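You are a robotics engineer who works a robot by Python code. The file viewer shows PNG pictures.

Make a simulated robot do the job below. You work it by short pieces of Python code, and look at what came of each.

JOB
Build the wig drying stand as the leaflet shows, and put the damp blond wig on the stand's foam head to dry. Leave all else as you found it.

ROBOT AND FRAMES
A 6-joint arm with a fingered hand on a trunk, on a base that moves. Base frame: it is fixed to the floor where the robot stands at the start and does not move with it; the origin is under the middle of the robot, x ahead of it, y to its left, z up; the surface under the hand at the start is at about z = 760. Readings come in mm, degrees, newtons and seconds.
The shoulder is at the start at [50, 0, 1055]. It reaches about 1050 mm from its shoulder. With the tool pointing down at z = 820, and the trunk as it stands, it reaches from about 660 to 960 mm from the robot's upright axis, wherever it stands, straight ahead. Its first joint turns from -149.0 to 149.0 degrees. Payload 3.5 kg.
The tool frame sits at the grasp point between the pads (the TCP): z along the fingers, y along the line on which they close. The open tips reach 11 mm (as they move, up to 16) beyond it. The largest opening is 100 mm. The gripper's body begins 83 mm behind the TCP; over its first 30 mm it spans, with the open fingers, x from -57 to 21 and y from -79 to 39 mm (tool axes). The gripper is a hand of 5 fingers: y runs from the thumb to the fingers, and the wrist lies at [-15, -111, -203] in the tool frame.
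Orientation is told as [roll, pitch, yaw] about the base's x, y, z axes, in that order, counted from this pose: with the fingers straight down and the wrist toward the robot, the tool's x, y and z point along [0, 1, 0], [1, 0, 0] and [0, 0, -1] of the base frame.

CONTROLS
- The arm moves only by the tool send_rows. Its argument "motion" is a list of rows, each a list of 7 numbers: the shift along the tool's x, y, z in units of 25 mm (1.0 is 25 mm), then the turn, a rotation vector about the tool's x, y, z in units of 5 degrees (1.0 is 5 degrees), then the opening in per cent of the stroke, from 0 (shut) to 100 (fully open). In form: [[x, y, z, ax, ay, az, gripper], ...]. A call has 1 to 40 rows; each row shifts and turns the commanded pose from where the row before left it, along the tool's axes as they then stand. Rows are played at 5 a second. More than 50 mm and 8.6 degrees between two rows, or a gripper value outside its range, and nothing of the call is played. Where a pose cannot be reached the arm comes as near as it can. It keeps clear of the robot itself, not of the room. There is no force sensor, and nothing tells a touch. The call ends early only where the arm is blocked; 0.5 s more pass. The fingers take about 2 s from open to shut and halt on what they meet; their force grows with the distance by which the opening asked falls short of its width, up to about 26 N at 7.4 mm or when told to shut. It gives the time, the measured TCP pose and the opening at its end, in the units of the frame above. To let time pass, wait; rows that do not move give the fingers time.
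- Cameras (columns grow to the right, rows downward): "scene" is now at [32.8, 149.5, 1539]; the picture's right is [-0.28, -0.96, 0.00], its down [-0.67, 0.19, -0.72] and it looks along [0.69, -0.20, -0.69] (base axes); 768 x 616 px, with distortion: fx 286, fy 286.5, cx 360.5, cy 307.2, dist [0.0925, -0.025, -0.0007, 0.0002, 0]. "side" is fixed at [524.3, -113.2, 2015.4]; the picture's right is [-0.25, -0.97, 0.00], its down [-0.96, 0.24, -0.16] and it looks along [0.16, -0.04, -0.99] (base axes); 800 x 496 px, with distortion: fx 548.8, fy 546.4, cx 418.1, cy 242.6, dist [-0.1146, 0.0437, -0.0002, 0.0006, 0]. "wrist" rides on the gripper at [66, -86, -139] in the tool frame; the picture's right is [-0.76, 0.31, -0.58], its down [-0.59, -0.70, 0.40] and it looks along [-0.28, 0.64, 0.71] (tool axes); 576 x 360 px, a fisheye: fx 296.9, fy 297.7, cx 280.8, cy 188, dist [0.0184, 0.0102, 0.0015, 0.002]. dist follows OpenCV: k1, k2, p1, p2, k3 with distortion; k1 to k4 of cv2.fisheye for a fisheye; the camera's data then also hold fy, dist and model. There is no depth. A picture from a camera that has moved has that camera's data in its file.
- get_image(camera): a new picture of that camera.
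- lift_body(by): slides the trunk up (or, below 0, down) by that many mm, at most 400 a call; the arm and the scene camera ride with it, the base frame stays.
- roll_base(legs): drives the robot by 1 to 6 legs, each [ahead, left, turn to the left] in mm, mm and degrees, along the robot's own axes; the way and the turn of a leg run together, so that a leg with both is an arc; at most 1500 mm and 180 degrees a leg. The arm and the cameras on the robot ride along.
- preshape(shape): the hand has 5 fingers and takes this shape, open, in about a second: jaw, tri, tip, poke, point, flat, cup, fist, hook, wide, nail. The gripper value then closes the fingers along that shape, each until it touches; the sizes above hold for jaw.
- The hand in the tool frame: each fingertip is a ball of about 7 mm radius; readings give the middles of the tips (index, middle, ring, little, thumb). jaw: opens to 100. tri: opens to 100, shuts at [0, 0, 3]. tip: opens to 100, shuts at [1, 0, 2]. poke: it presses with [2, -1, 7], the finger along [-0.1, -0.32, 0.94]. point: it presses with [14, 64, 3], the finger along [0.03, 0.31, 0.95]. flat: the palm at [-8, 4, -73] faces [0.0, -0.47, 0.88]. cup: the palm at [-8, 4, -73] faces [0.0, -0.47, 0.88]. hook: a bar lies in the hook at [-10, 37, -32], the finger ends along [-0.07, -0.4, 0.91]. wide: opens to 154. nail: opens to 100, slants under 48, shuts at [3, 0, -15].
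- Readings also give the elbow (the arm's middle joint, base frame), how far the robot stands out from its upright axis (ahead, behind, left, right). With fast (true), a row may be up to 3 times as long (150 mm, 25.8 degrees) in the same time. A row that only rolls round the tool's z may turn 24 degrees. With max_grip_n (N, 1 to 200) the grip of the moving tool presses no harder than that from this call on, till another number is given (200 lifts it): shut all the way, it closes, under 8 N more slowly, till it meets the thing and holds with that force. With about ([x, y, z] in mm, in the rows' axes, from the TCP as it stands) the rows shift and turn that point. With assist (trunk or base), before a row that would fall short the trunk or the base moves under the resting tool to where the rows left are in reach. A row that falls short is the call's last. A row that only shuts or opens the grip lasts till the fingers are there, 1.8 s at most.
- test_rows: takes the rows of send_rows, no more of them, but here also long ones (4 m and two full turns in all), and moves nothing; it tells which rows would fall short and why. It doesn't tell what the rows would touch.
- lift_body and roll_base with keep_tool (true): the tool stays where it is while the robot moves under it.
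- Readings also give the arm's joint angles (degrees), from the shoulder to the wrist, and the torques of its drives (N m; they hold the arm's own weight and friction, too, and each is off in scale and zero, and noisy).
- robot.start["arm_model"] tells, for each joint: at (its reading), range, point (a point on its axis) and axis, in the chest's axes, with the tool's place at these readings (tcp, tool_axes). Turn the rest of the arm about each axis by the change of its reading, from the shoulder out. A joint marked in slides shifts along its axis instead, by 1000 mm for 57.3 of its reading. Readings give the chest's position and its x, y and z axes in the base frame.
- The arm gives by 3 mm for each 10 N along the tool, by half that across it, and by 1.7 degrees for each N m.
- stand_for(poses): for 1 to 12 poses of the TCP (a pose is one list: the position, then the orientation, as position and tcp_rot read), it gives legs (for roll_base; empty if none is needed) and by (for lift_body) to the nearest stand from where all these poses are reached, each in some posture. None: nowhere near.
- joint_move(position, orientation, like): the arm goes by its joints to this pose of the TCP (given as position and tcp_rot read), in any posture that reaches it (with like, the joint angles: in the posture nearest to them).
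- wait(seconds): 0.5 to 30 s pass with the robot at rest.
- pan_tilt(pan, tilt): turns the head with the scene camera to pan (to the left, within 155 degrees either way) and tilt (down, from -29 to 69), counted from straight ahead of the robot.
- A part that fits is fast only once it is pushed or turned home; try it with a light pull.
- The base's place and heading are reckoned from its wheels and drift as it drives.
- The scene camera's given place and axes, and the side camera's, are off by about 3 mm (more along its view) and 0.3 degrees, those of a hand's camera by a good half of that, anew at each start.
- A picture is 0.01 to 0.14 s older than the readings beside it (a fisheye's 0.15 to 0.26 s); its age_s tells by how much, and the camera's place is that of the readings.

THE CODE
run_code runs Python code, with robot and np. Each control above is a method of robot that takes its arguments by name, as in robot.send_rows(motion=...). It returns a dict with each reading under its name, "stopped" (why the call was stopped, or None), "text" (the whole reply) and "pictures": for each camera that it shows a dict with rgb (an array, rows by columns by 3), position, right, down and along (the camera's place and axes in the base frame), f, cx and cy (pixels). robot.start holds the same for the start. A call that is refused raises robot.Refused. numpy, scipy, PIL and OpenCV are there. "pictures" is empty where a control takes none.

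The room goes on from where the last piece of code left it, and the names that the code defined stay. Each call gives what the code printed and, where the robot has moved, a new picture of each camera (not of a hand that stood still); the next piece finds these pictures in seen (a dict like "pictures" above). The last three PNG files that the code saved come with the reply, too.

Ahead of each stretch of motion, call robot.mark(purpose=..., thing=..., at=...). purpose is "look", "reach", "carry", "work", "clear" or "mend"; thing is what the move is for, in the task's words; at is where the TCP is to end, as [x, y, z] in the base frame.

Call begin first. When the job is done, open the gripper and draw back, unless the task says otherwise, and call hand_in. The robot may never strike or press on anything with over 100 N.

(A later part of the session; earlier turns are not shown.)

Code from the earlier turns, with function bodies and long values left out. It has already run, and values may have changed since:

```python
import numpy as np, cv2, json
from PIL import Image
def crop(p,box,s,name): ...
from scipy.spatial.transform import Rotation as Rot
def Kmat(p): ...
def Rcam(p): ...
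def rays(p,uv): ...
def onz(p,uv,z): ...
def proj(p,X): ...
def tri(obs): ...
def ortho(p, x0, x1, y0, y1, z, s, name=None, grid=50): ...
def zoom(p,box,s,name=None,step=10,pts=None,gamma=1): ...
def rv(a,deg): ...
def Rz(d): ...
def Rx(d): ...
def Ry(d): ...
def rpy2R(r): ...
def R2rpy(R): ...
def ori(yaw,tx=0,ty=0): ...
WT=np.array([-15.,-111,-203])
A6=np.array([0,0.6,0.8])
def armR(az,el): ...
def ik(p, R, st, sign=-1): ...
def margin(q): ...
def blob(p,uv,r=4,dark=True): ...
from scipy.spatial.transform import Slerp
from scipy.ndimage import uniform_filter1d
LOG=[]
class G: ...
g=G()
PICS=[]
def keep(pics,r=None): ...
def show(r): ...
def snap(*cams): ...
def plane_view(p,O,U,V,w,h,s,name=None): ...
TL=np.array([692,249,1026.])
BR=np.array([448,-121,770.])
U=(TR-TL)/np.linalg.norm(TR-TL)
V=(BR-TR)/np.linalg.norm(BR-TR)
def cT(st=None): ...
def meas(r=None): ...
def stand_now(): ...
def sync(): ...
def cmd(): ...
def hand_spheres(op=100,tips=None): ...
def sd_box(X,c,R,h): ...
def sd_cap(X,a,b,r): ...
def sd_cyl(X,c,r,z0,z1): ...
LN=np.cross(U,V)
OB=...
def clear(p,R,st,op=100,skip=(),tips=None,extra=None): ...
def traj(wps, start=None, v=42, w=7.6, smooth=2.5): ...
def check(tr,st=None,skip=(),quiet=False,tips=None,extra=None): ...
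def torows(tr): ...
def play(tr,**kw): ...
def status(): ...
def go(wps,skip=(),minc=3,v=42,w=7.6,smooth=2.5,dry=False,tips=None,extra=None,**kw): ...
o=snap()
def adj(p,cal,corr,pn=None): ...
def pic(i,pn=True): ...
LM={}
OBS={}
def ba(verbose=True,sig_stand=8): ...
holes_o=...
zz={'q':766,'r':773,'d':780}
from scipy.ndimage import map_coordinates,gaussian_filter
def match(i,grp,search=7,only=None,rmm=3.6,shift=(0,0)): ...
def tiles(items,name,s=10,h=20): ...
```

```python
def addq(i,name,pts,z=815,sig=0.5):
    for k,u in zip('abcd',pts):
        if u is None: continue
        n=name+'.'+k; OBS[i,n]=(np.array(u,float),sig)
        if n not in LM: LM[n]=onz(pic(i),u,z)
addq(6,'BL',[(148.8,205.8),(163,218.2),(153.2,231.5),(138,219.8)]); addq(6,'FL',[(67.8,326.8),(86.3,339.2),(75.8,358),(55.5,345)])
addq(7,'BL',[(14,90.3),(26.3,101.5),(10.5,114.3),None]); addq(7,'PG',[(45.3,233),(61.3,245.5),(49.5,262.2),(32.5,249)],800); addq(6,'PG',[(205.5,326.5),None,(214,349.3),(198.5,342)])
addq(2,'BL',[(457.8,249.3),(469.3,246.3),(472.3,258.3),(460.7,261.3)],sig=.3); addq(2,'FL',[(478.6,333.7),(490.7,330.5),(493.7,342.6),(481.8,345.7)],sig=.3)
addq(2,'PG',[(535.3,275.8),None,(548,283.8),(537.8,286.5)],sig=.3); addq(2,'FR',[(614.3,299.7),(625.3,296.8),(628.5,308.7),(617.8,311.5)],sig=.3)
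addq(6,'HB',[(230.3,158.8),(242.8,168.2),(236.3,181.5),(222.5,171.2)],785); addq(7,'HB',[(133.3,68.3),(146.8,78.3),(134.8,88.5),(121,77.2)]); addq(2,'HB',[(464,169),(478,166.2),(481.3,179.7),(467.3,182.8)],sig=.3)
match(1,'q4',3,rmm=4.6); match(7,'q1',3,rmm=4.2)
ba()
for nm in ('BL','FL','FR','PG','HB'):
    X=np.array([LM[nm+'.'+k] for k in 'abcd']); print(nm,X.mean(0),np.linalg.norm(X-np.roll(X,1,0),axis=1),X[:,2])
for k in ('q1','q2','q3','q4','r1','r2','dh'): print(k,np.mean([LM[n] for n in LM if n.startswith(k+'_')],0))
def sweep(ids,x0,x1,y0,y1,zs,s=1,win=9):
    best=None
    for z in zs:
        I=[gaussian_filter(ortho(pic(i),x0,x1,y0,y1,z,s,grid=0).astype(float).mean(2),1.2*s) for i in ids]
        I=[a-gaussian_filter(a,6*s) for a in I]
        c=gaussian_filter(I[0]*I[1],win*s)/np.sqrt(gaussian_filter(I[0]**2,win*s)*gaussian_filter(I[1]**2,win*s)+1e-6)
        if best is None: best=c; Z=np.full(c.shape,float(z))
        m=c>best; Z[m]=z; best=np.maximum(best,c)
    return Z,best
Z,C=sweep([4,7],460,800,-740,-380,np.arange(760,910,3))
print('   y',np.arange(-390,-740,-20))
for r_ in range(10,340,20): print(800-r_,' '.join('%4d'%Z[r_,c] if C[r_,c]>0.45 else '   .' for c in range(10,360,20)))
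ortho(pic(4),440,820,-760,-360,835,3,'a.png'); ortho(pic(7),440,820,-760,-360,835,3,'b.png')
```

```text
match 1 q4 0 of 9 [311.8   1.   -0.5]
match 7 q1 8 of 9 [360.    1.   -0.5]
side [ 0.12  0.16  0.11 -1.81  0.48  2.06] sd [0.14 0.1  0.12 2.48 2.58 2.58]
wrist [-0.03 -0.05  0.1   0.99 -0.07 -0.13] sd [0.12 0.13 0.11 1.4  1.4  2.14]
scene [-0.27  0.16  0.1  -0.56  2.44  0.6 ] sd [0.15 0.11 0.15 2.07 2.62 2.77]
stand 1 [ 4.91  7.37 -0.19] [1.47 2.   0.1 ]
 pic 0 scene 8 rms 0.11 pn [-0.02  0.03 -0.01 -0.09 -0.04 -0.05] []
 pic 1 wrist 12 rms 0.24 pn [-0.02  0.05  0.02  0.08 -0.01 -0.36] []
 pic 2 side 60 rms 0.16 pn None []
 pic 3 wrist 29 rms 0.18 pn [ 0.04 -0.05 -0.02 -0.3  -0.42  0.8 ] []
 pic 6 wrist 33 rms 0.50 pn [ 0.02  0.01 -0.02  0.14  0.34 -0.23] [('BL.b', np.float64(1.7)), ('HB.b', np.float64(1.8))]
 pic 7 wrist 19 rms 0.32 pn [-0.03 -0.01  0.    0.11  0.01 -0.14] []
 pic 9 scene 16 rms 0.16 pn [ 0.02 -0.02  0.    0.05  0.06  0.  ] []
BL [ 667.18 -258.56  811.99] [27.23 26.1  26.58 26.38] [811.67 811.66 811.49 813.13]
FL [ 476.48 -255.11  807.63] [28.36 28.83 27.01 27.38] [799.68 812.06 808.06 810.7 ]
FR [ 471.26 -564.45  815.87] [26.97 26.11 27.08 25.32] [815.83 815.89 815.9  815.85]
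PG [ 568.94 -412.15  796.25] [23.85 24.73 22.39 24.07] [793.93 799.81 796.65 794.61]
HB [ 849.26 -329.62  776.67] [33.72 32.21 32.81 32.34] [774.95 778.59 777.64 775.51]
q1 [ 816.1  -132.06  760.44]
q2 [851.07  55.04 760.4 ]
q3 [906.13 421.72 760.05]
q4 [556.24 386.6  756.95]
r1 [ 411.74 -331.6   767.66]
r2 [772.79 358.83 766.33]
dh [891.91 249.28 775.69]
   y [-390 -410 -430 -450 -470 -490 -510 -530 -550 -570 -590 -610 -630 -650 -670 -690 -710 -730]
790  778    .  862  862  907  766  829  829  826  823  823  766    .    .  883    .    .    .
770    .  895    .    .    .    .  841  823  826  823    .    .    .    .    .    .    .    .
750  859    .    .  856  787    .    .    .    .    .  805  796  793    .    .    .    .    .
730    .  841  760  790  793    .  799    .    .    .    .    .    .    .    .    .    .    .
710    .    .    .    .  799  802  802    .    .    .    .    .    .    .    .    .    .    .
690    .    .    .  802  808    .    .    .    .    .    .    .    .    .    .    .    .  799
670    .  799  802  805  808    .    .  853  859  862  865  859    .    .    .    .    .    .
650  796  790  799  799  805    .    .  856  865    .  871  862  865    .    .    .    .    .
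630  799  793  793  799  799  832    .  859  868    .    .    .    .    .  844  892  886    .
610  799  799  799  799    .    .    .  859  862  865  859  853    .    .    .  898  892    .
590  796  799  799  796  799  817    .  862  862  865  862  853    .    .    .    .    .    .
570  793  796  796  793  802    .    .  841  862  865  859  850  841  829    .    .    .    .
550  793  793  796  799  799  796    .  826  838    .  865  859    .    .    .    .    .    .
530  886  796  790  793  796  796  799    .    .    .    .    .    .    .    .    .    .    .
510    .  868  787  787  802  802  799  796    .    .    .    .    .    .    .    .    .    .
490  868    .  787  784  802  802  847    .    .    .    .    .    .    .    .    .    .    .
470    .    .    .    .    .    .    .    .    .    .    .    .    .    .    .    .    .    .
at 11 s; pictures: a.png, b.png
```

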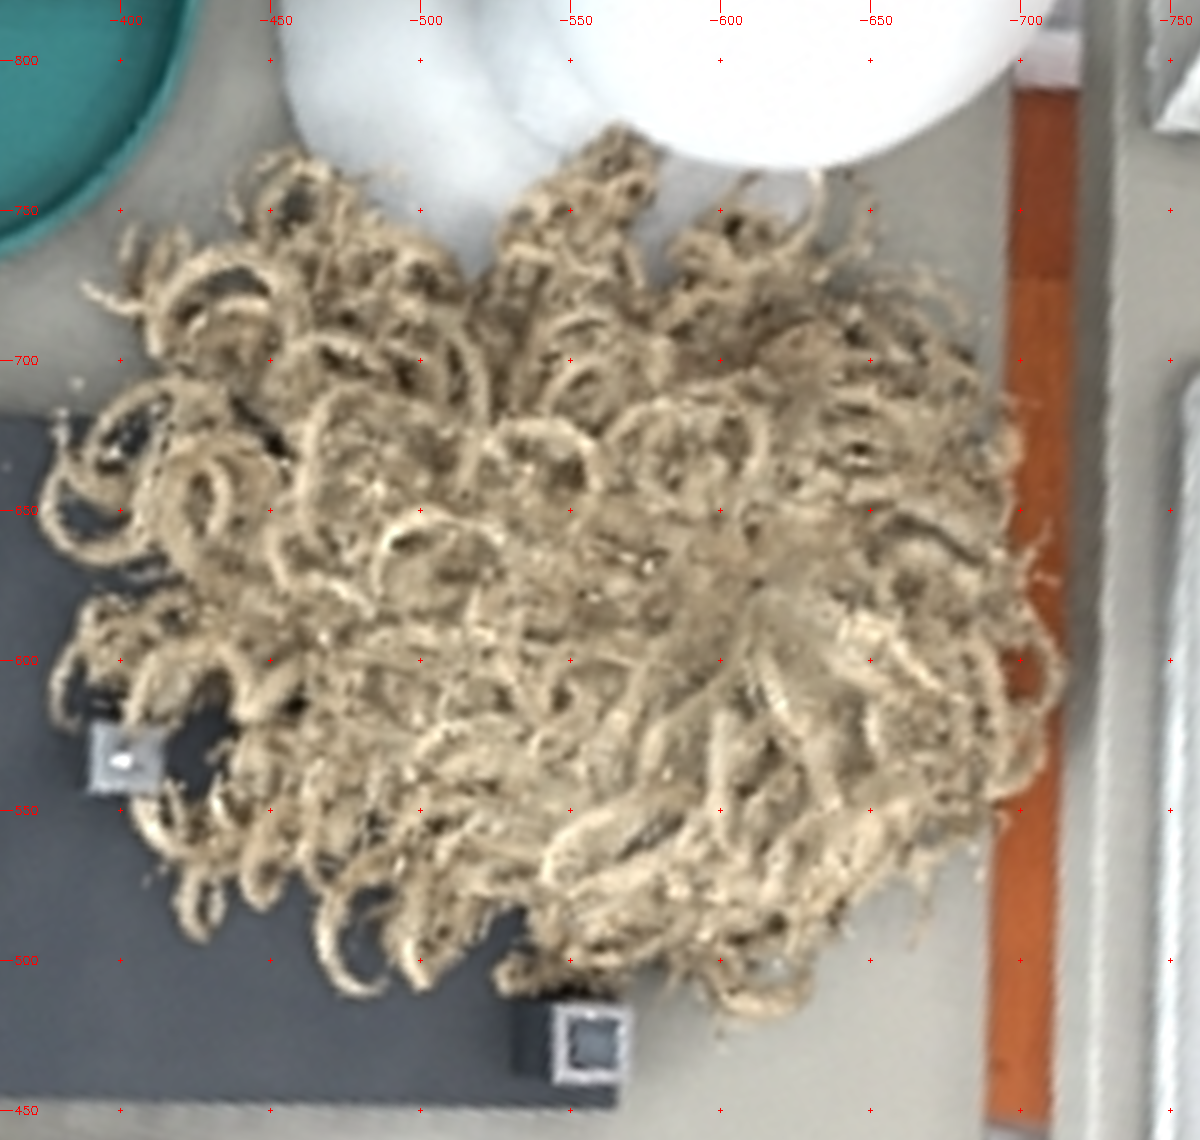

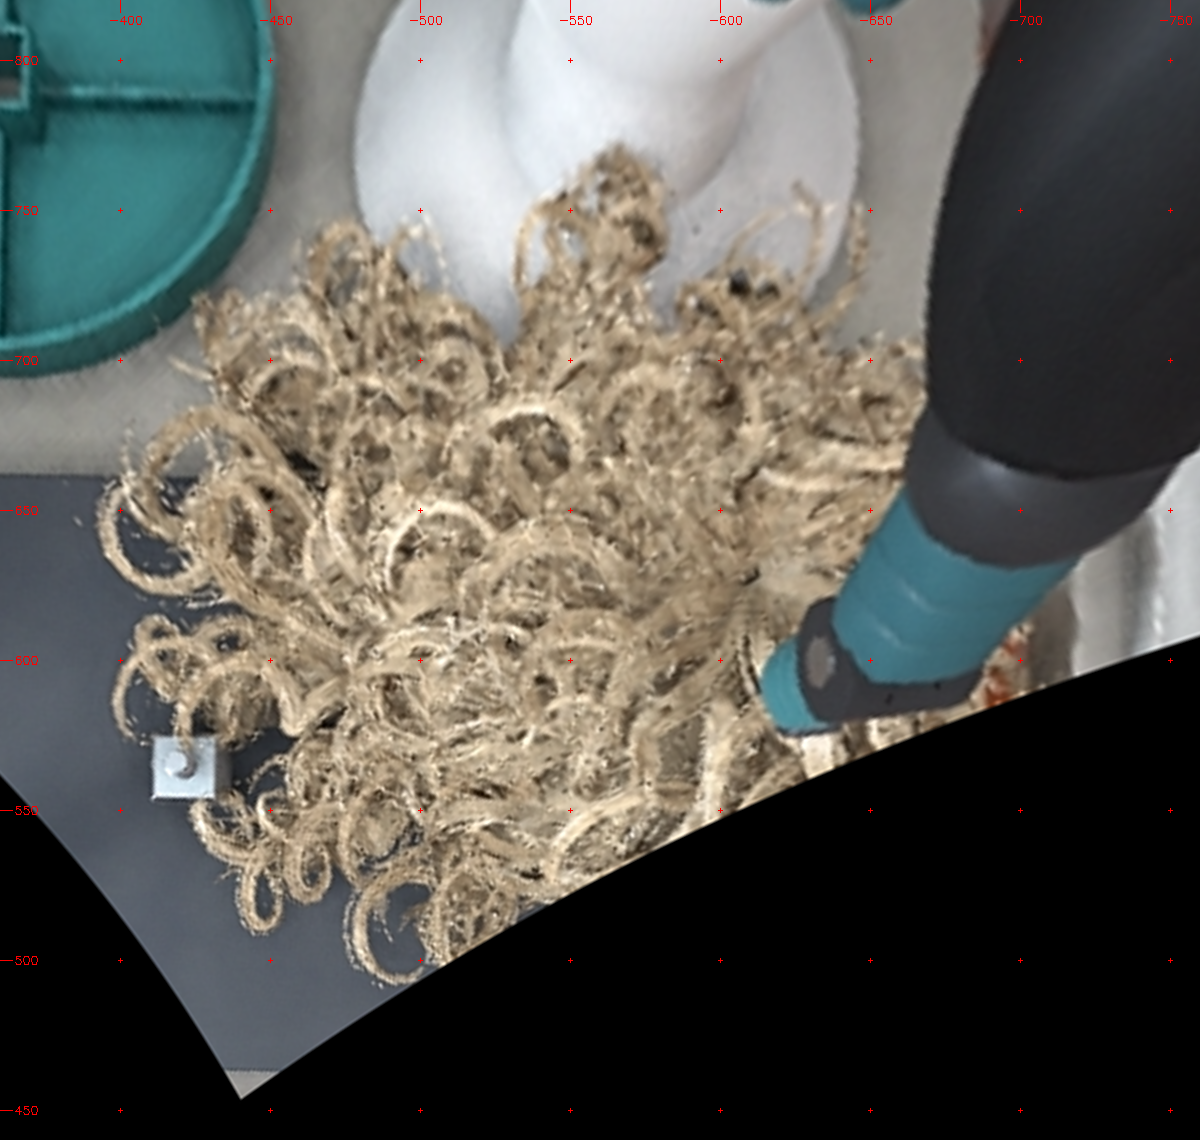

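```python
def resync():
    g.po=np.array(g.last['position'],float)
resync()
OB['table']=lambda X:sd_box(X,(690,-103,736),Rz(-1.1),(312,615,20))
robot.mark(purpose='reach',thing='wig',at=[605,-595,815])
go([((605,-595,905),ori(-90)),((605,-595,850),None,None,20)]); o=snap('wrist')
go([((605,-595,825),None,None,10)]); o=snap()
print(g.last['fingertips'])
```

```text
rows 18 margin 19.0 jump 11 qmin [  5.  75.   0.   3. -38. -78. -17.] qmax [ 15.  89.   0.   9.  10. -50.  95.] {'head': 61}
t 14.7 at [ 604.4 -593.6  850.2] err [-0.6  1.4  0.2] rerr [ 0.1  -0.1  -0.09] w 99.8 tq [-0.36, 17.04, 2.41, -7.44, -0.63, -0.01, -0.09] chest z 1213.9
pics {'wrist': 10}
rows 5 margin 35.1 jump 1 qmin [  5.  73.   0.   9. -39. -75.  95.] qmax [  5.  75.   0.   9. -38. -74.  96.] {'table': 58, 'head': 60}
t 16.0 at [ 604.2 -593.   825.4] err [-0.8  2.   0.4] rerr [ 0.1  -0.1  -0.09] w 99.8 tq [-0.2, 16.86, 2.3, -8.62, -0.61, -0.05, -0.09] chest z 1213.9
pics {'wrist': 11, 'side': 12, 'scene': 13}
[[6.6, 55.5, 0.6], [-11.9, 56.9, 4.1], [-27.5, 57.1, 0.2], [-43.1, 52.9, -20.3], [0.6, -58.3, 3.2]]
at 16 s; pictures: scene, wrist, side
```

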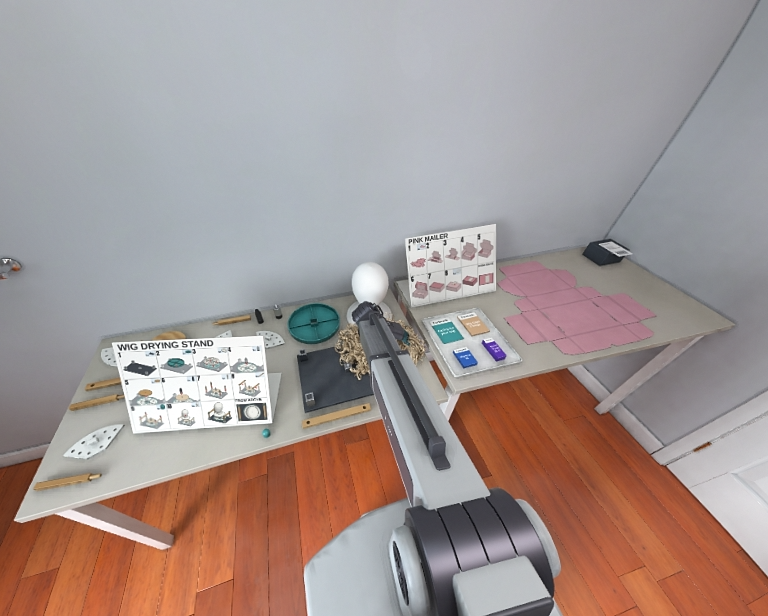

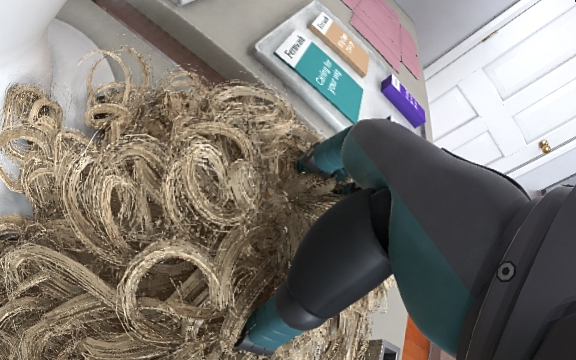

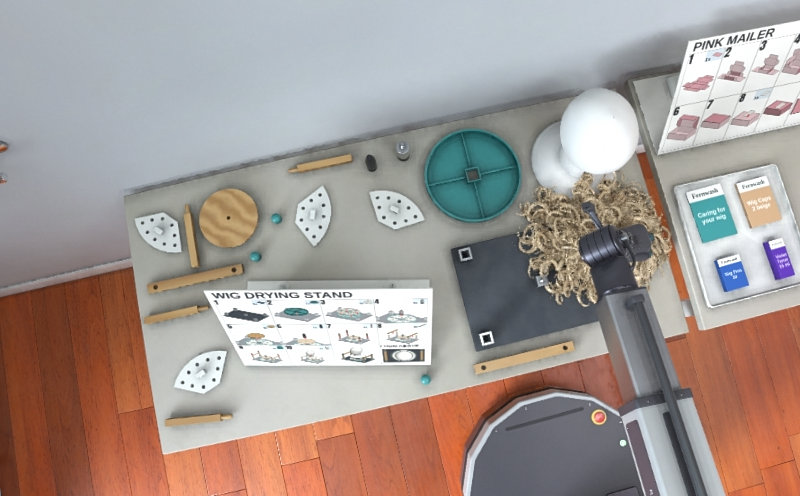

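```python
go([((605,-595,807),None,None,8)]); o=snap('wrist','side')
print(g.last['fingertips'])
a=np.hstack([zoom(PICS[i],(500,160,690,330),4,None,0) for i in (4,o['side'])]); Image.fromarray(a).save('a.png')
a=np.vstack([zoom(PICS[i],(0,0,576,360),2,None,0) for i in (10,o['wrist'])]); Image.fromarray(a).save('b.png')
```

```text
rows 5 margin 33.6 jump 1 qmin [  5.  72.   0.   9. -39. -74.  96.] qmax [  5.  73.   0.  10. -39. -72.  97.] {'table': 40, 'head': 60}
t 17.3 at [ 603.4 -592.2  807. ] err [-1.6  2.8  0. ] rerr [ 0.1  -0.1  -0.09] w 99.8 tq [-0.58, 17.01, 2.32, -9.29, -0.64, -0.09, -0.05] chest z 1213.9
pics {'wrist': 14, 'side': 15}
[[6.6, 55.5, 0.6], [-11.9, 56.9, 4.1], [-27.5, 57.1, 0.2], [-43.1, 52.9, -20.3], [0.6, -58.3, 3.2]]
at 17 s; pictures: scene, wrist, side, a.png, b.png
```

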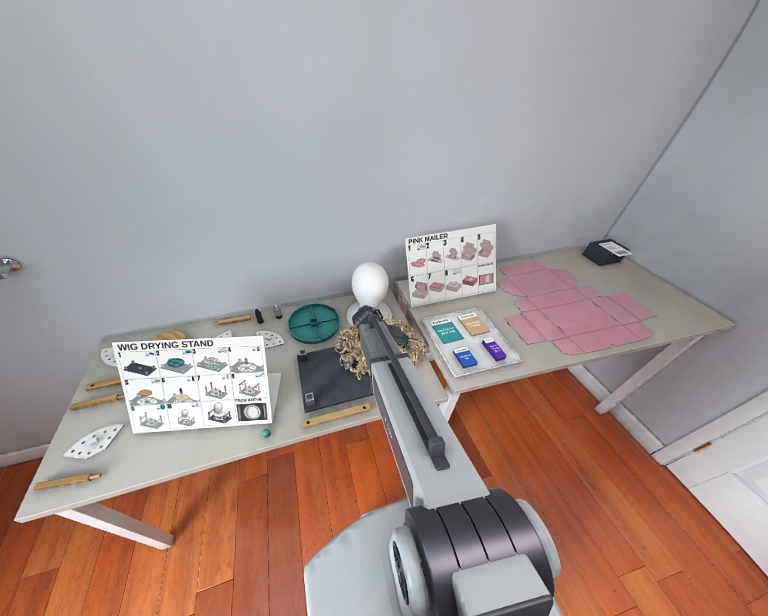

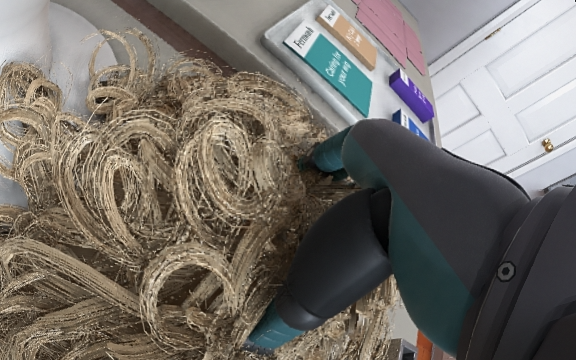

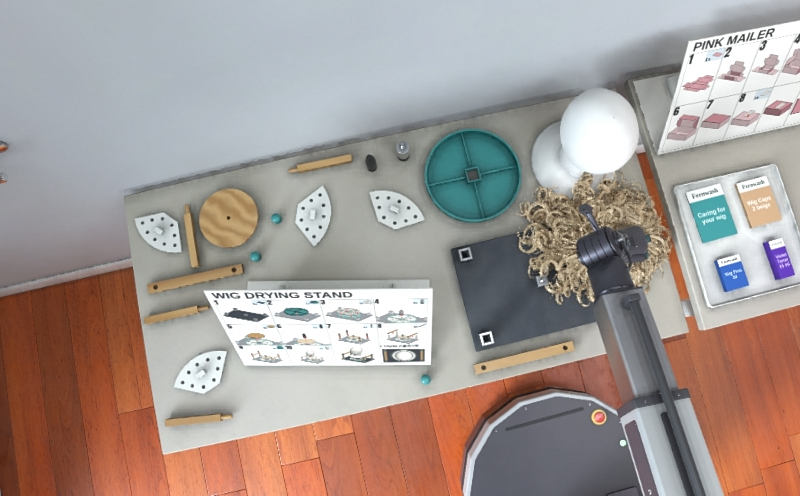

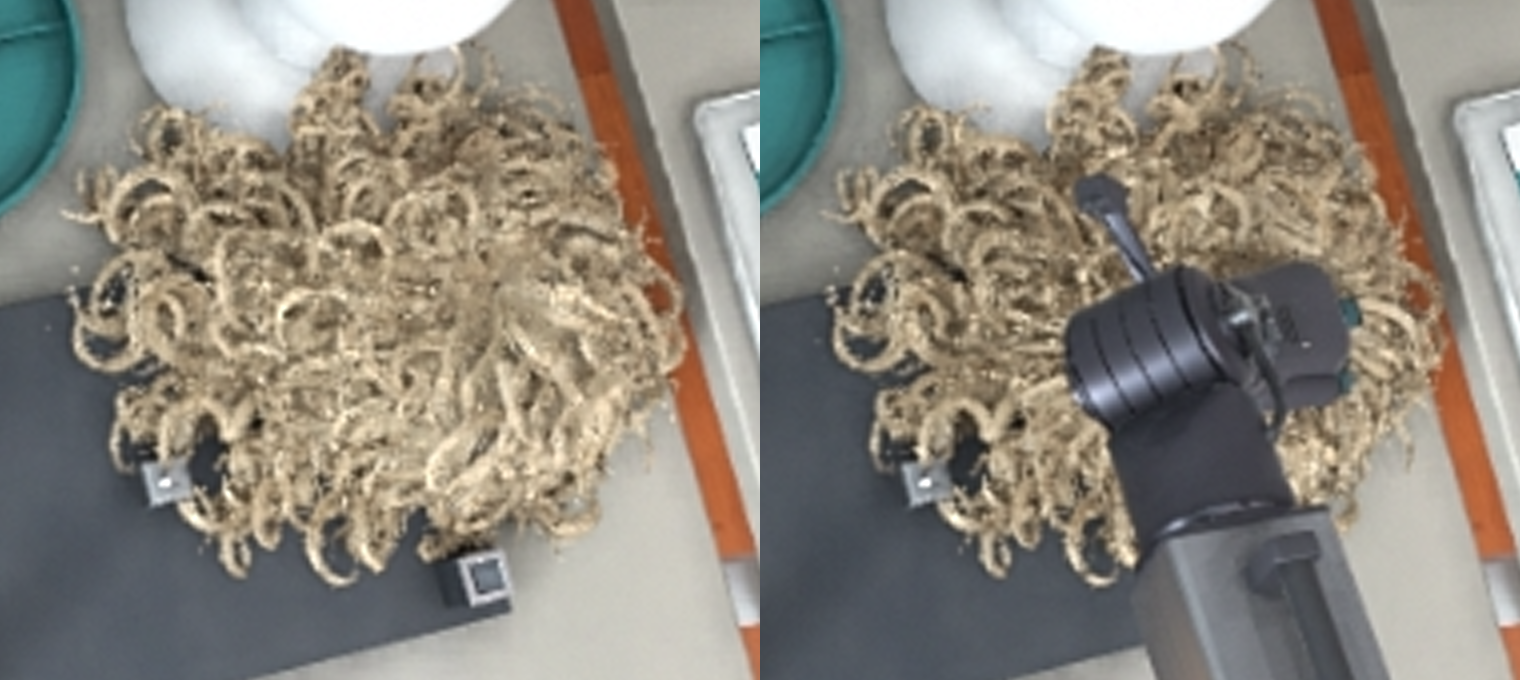

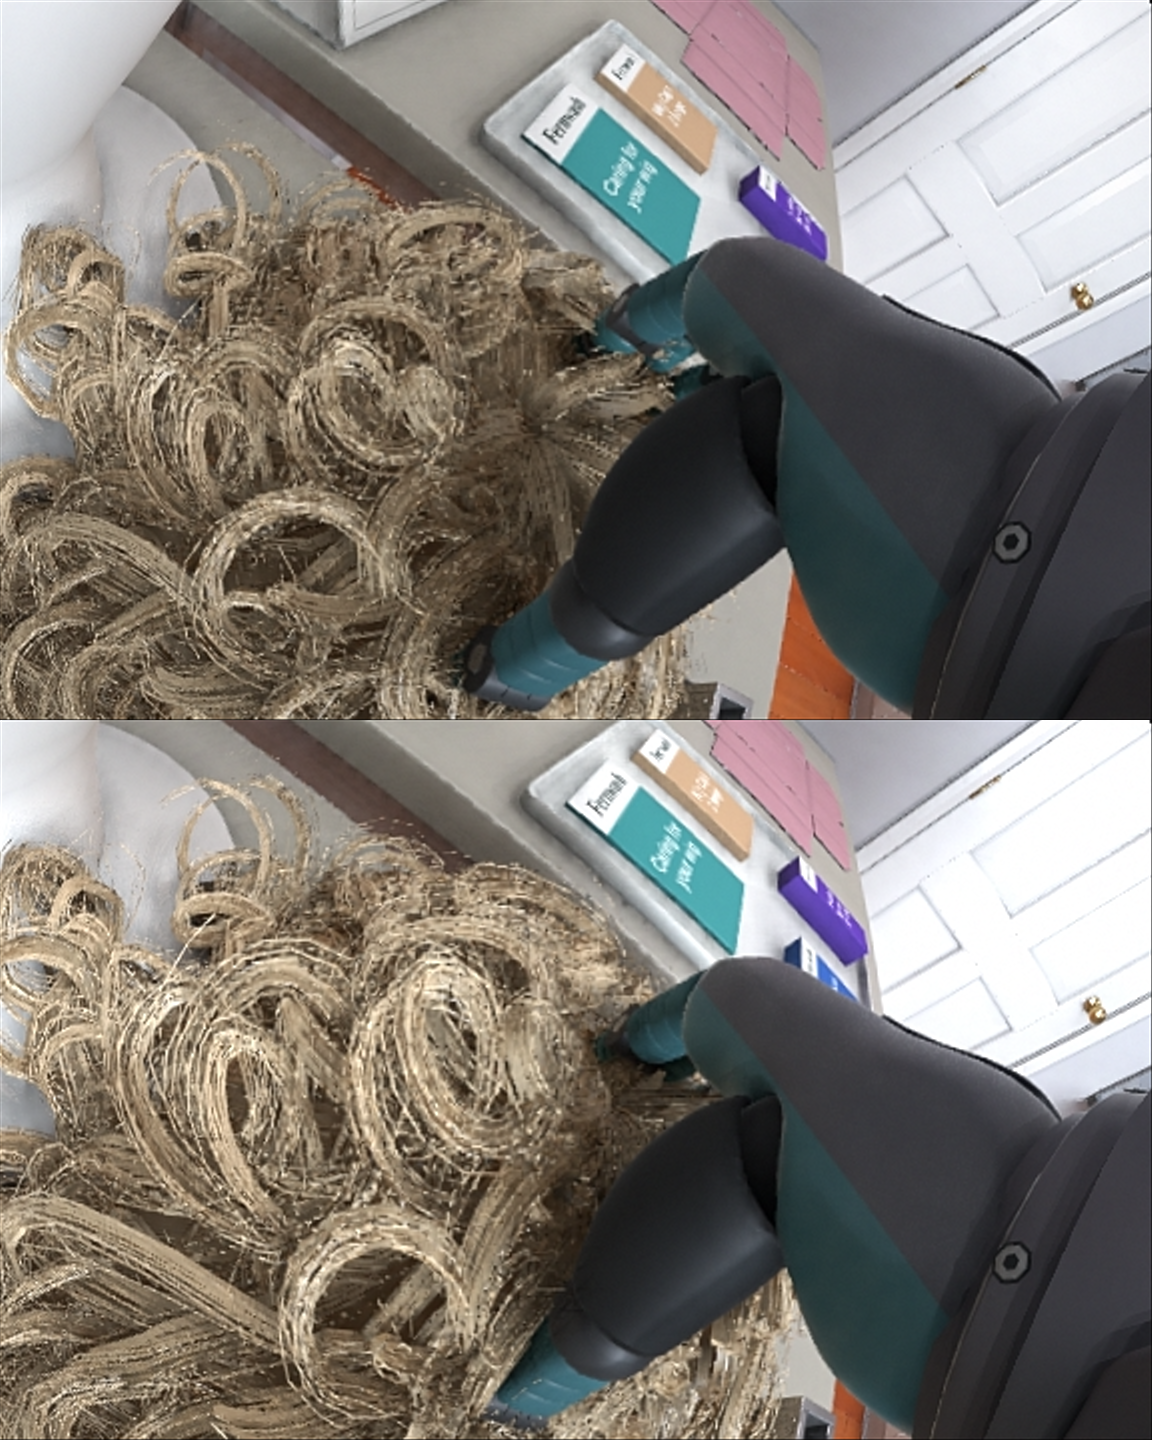

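```python
def grip(v,**kw):
    p,R=cmd(); r=play([(p,R,v)],**kw); print('  tips',r['fingertips']); return r
go([((605,-595,799),None,85,5)],smooth=1)
grip(0); snap('wrist')
robot.mark(purpose='carry',thing='wig',at=[650,-680,830])
go([((600,-600,900),None,None,20)]); o=snap(); print(g.last['fingertips'])
zoom(PICS[o['side']],(490,140,720,340),5,'a.png',0); zoom(PICS[o['scene']],(310,260,460,410),6,'b.png',0)
```

```text
rows 3 margin 33.0 jump 0 qmin [  5.  71.   0.  10. -39. -72.  97.] qmax [  5.  71.   0.  10. -39. -72.  98.] {'table': 32, 'head': 60}
t 18.4 at [ 603.4 -594.4  798.2] err [-1.6  0.6 -0.8] rerr [ 0.1  -0.1  -0.09] w 49.5 tq [-0.36, 17.63, 2.41, -9.57, -0.62, -0.1, -0.07] chest z 1213.9
t 19.6 at [ 603.4 -594.4  798.4] err [-1.6  0.6 -0.6] rerr [ 0.1  -0.1  -0.09] w 21.1 tq [-0.26, 17.47, 2.37, -9.55, -0.59, -0.14, -0.09] chest z 1213.9
  tips [[4.8, 14.8, 2.4], [-11.1, 15.2, 2.6], [-26.7, 17.2, 0.8], [-42.1, 18.1, -11.3], [2.2, -3.0, -3.7]]
pics {'wrist': 16}
rows 8 margin 33.3 jump 2 qmin [  5.  71.   0.   8. -39. -78.  92.] qmax [  5.  80.   0.  10. -38. -72.  98.] {'table': 35, 'head': 60}
t 22.2 at [ 600.8 -598.7  897.8] err [ 0.8  1.3 -2.2] rerr [ 0.1  -0.   -0.09] w 10.3 tq [-0.71, 18.26, 2.39, -5.71, -0.89, -0.13, -0.06] chest z 1213.9
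pics {'wrist': 17, 'side': 18, 'scene': 19}
[[1.3, 15.2, 2.8], [-11.3, 12.1, 2.5], [-27.0, 7.1, -0.3], [-42.7, 8.8, -11.5], [1.6, -3.8, -0.3]]
at 23 s; pictures: scene, wrist, side, a.png, b.png
```

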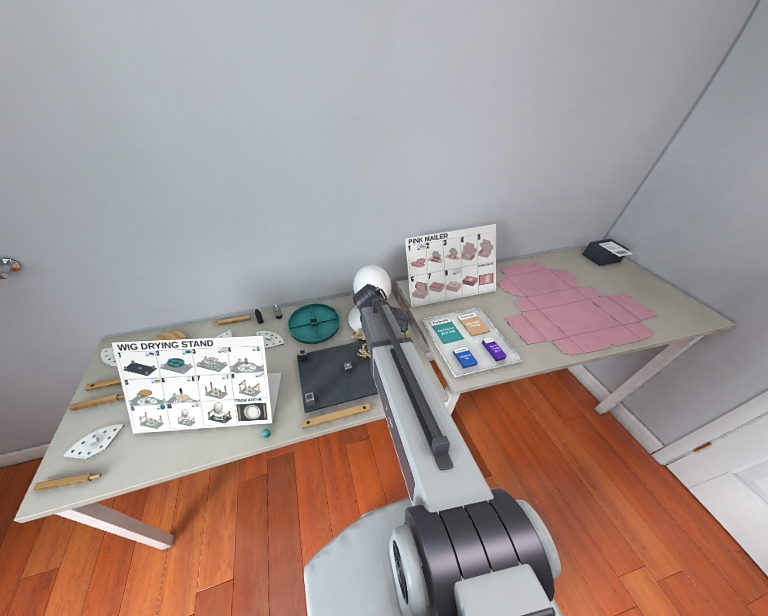

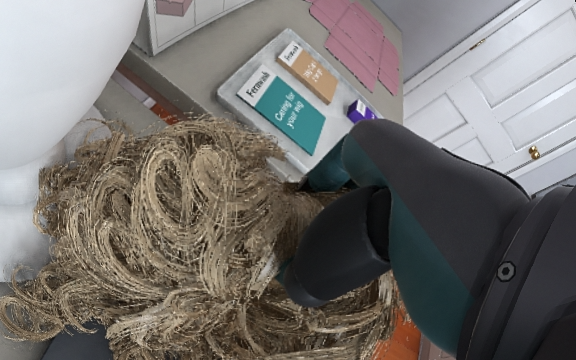

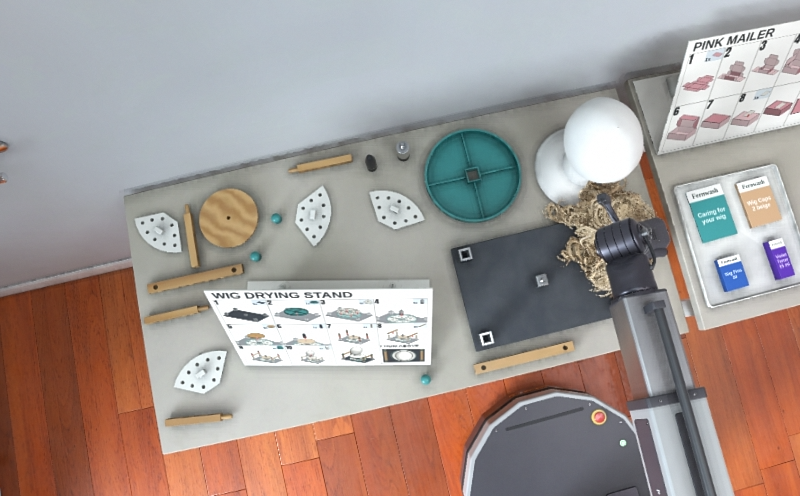

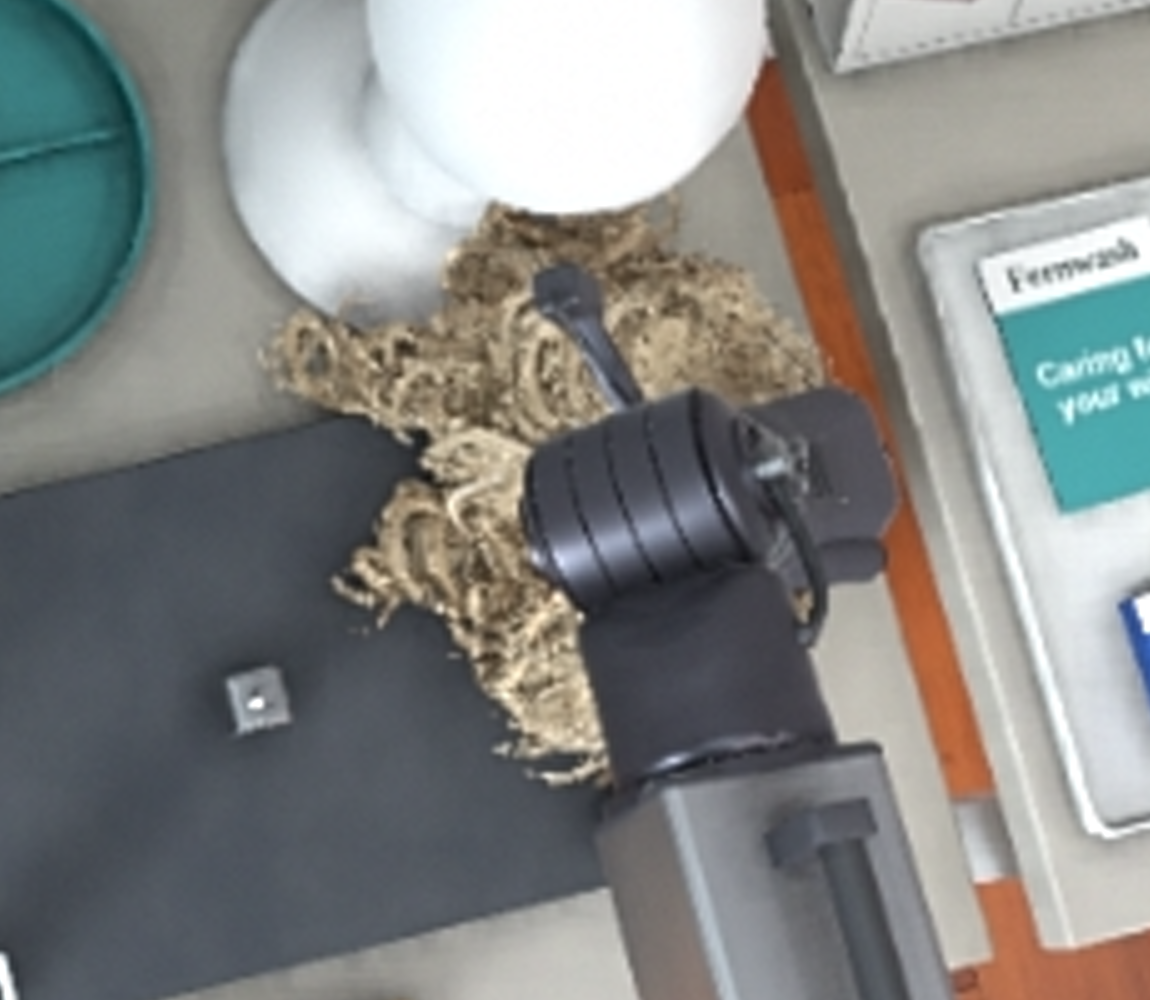

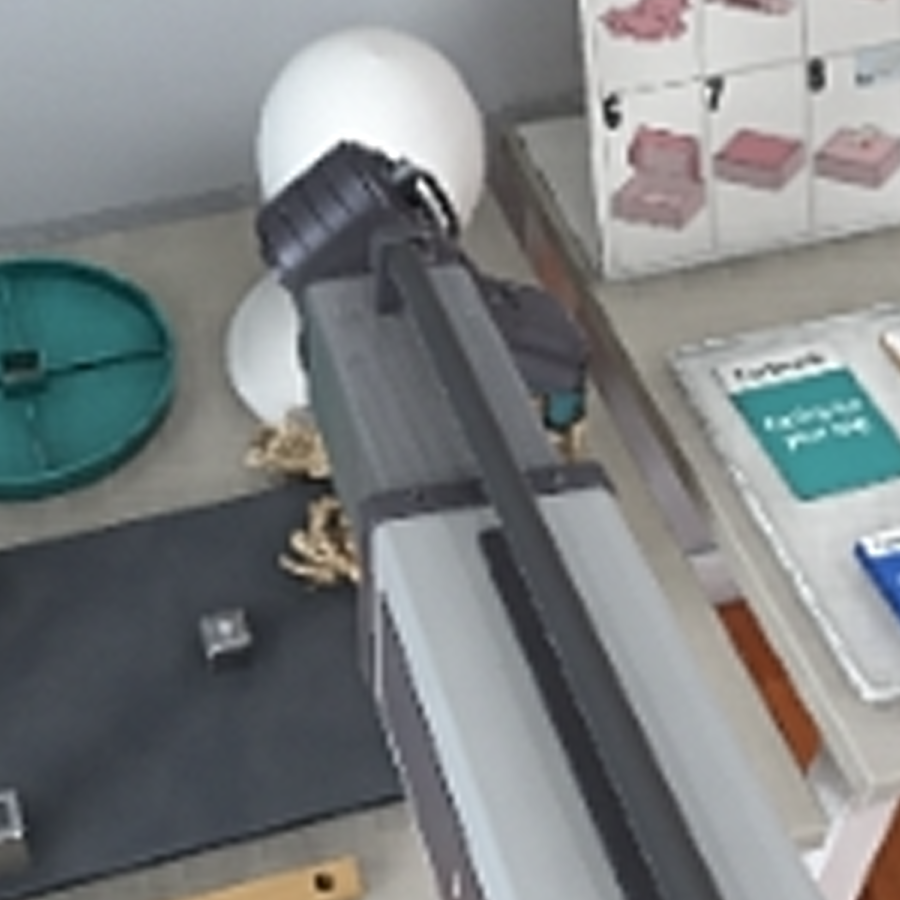

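```python
a=np.hstack([zoom(PICS[i],(515,75,675,255),5,None,20) for i in (15,18)]); Image.fromarray(a).save('a.png')
a=np.vstack([zoom(PICS[i],(0,0,400,360),2.2,None,0) for i in (16,17)]); Image.fromarray(a).save('b.png')
zoom(PICS[17],(0,100,200,360),5,'c.png',0)
```

```text
at 23 s; pictures: a.png, b.png, c.png
```

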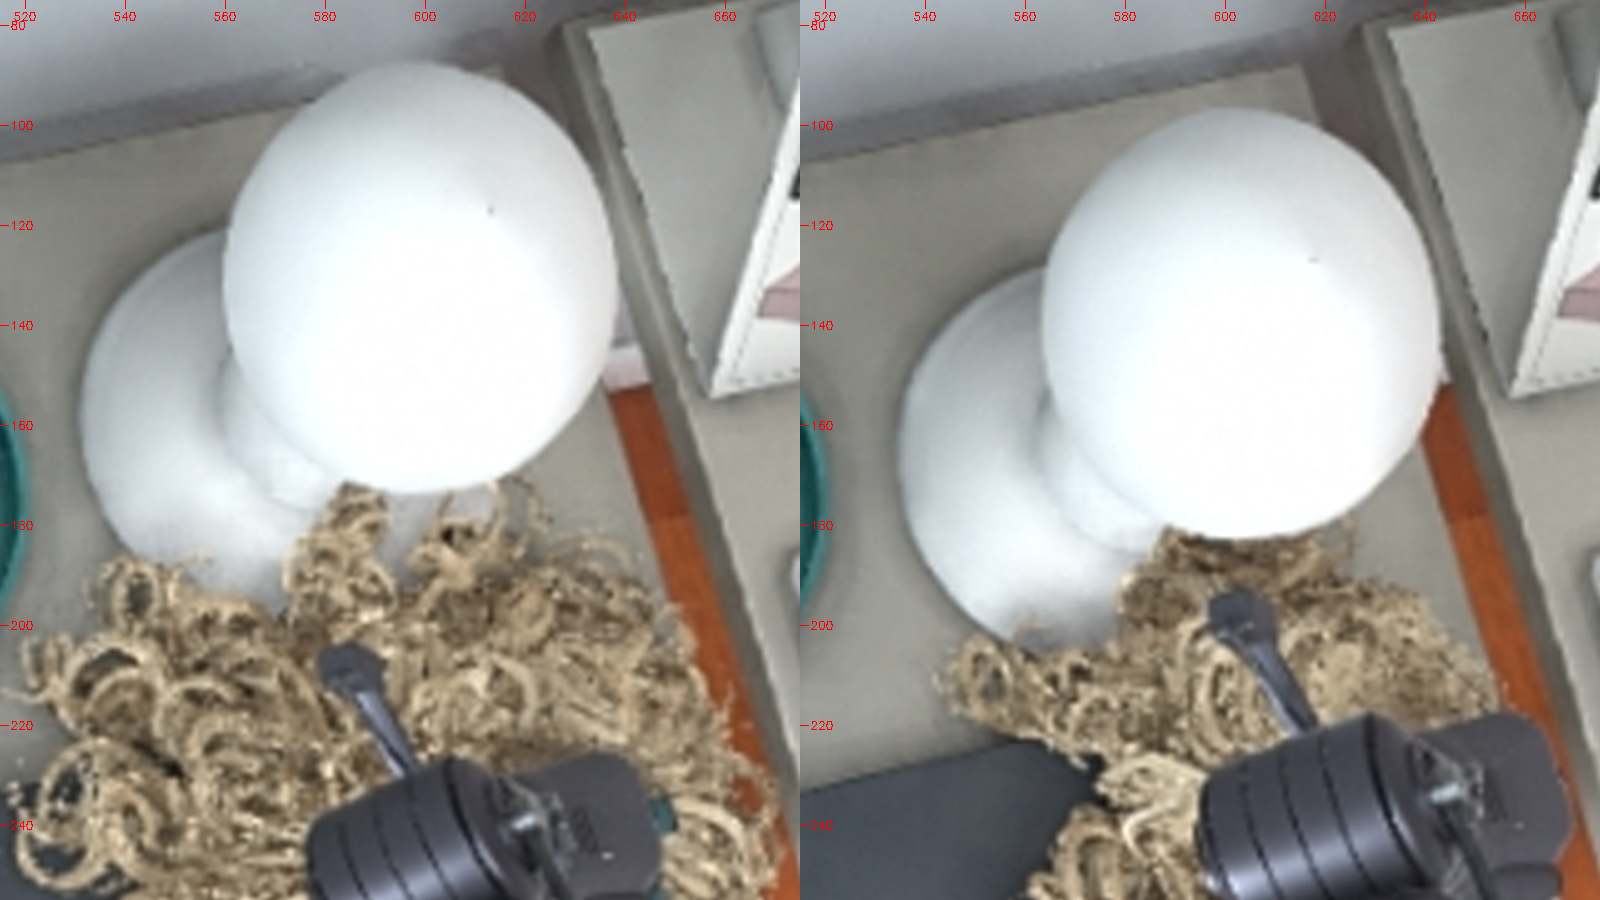

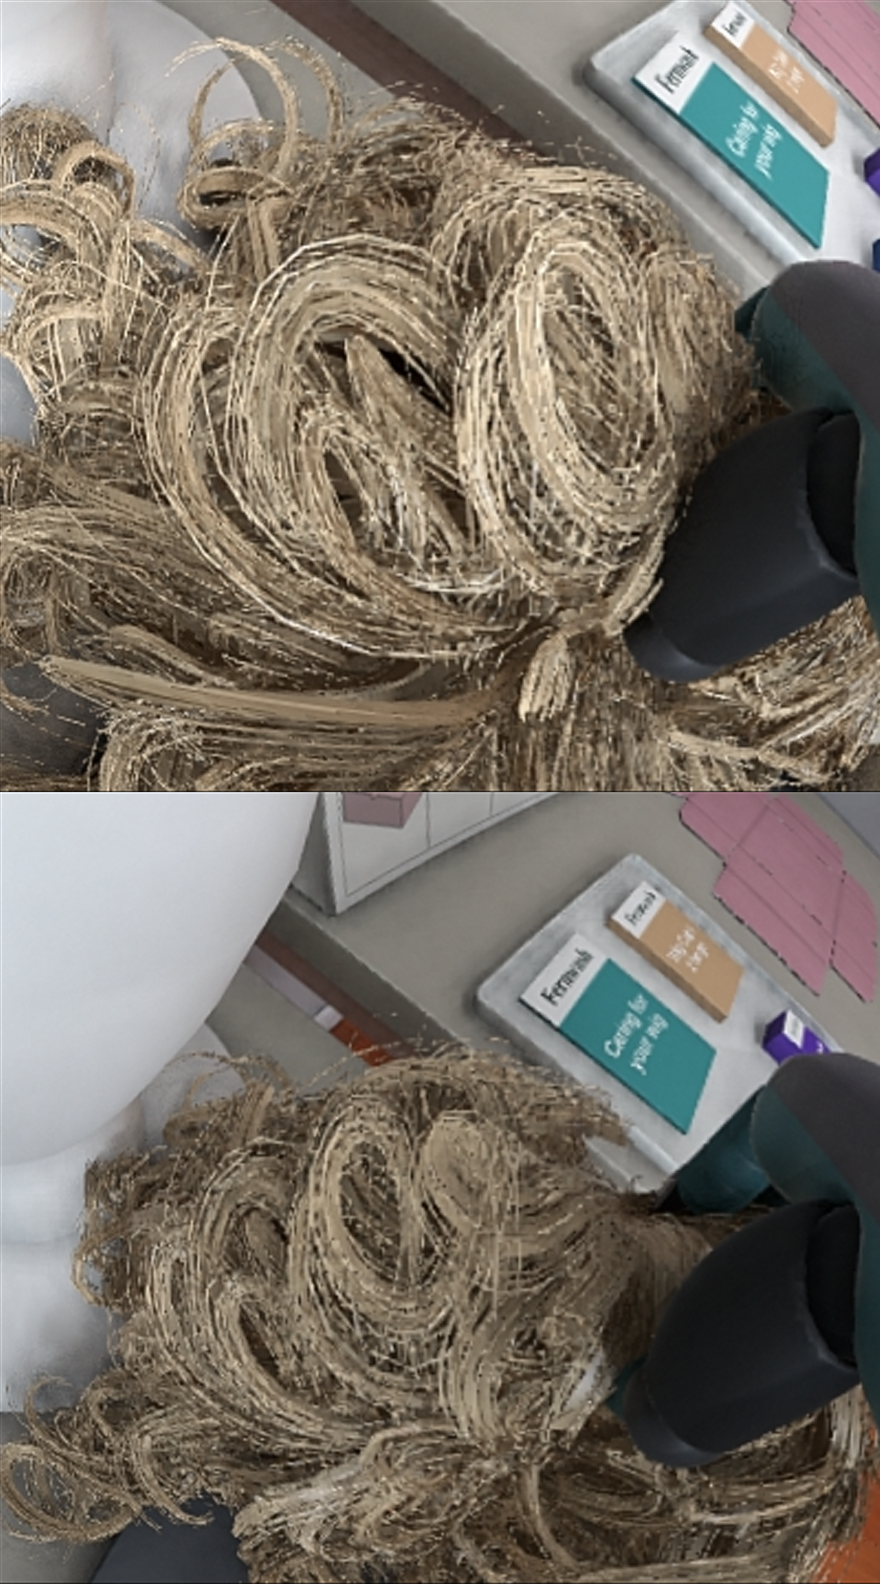

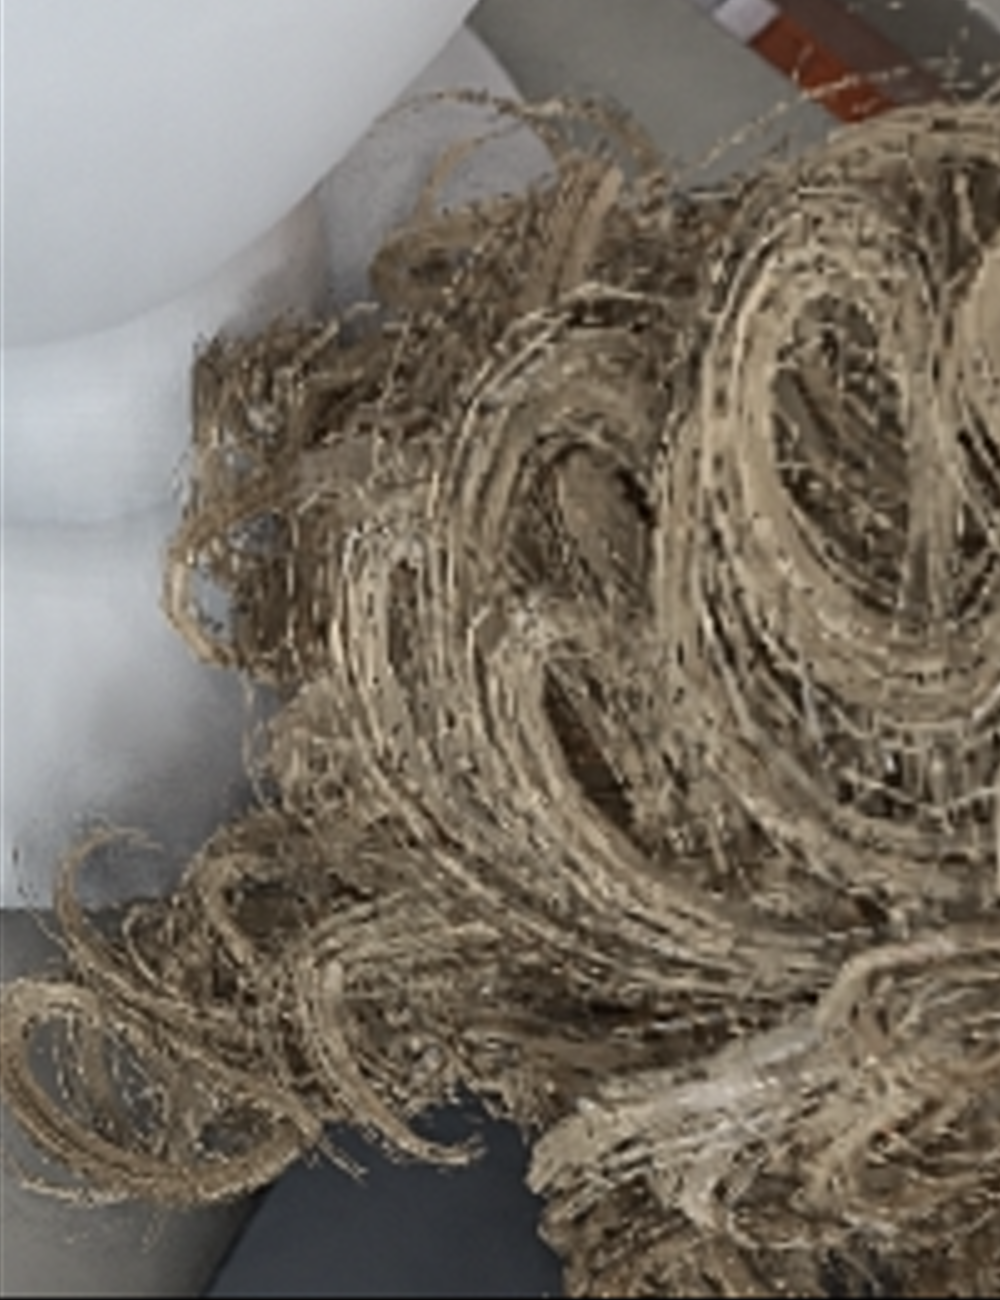

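```python
OB['head']=lambda X:np.minimum(sd_cap(X,(817,-564,945),(817,-564,965),88),sd_cyl(X,(817,-564),95,760,810))
def headpos(i):
    a=PICS[i]['rgb'].astype(float).mean(2); t=PICS[18]['rgb'].astype(float).mean(2)
    out=[]
    for (x0,y0,x1,y1) in ((565,92,640,125),(528,140,556,190)):
        T=t[y0:y1,x0:x1].astype(np.float32); A=a[y0-20:y1+20,x0-20:x1+20].astype(np.float32)
        m=cv2.matchTemplate(A,T,cv2.TM_CCOEFF_NORMED); yy,xx=np.unravel_index(m.argmax(),m.shape); out.append((int(xx-20),int(yy-20)))
    return out
ids=[]
for p in [(615,-605,925),(630,-610,950)]:
    go([(p,None,None,8)]); o=snap('wrist','side'); ids.append(o); h=headpos(o['side']); print(h)
    if np.abs(h).max()>2: break
a=np.hstack([zoom(PICS[o['side']],(515,75,675,300),4.5,None,20) for o in ids]); Image.fromarray(a).save('a.png')
a=np.hstack([zoom(PICS[o['wrist']],(0,0,350,360),2.2,None,0) for o in ids]); Image.fromarray(a).save('b.png')
```

```text
rows 7 margin 34.7 jump 1 qmin [  5.  80.   0.   8. -38. -80.  90.] qmax [  6.  82.   0.   9. -37. -79.  92.] {'head': 62}
t 24.7 at [ 615.1 -603.9  924.5] err [ 0.1  1.1 -0.5] rerr [ 0.1  -0.   -0.09] w 10.2 tq [-0.87, 19.58, 2.33, -4.83, -0.9, -0.12, -0.03] chest z 1213.9
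pics {'wrist': 20, 'side': 21}
[(3, 7), (2, 6)]
at 26 s; pictures: scene, wrist, side, a.png, b.png
```

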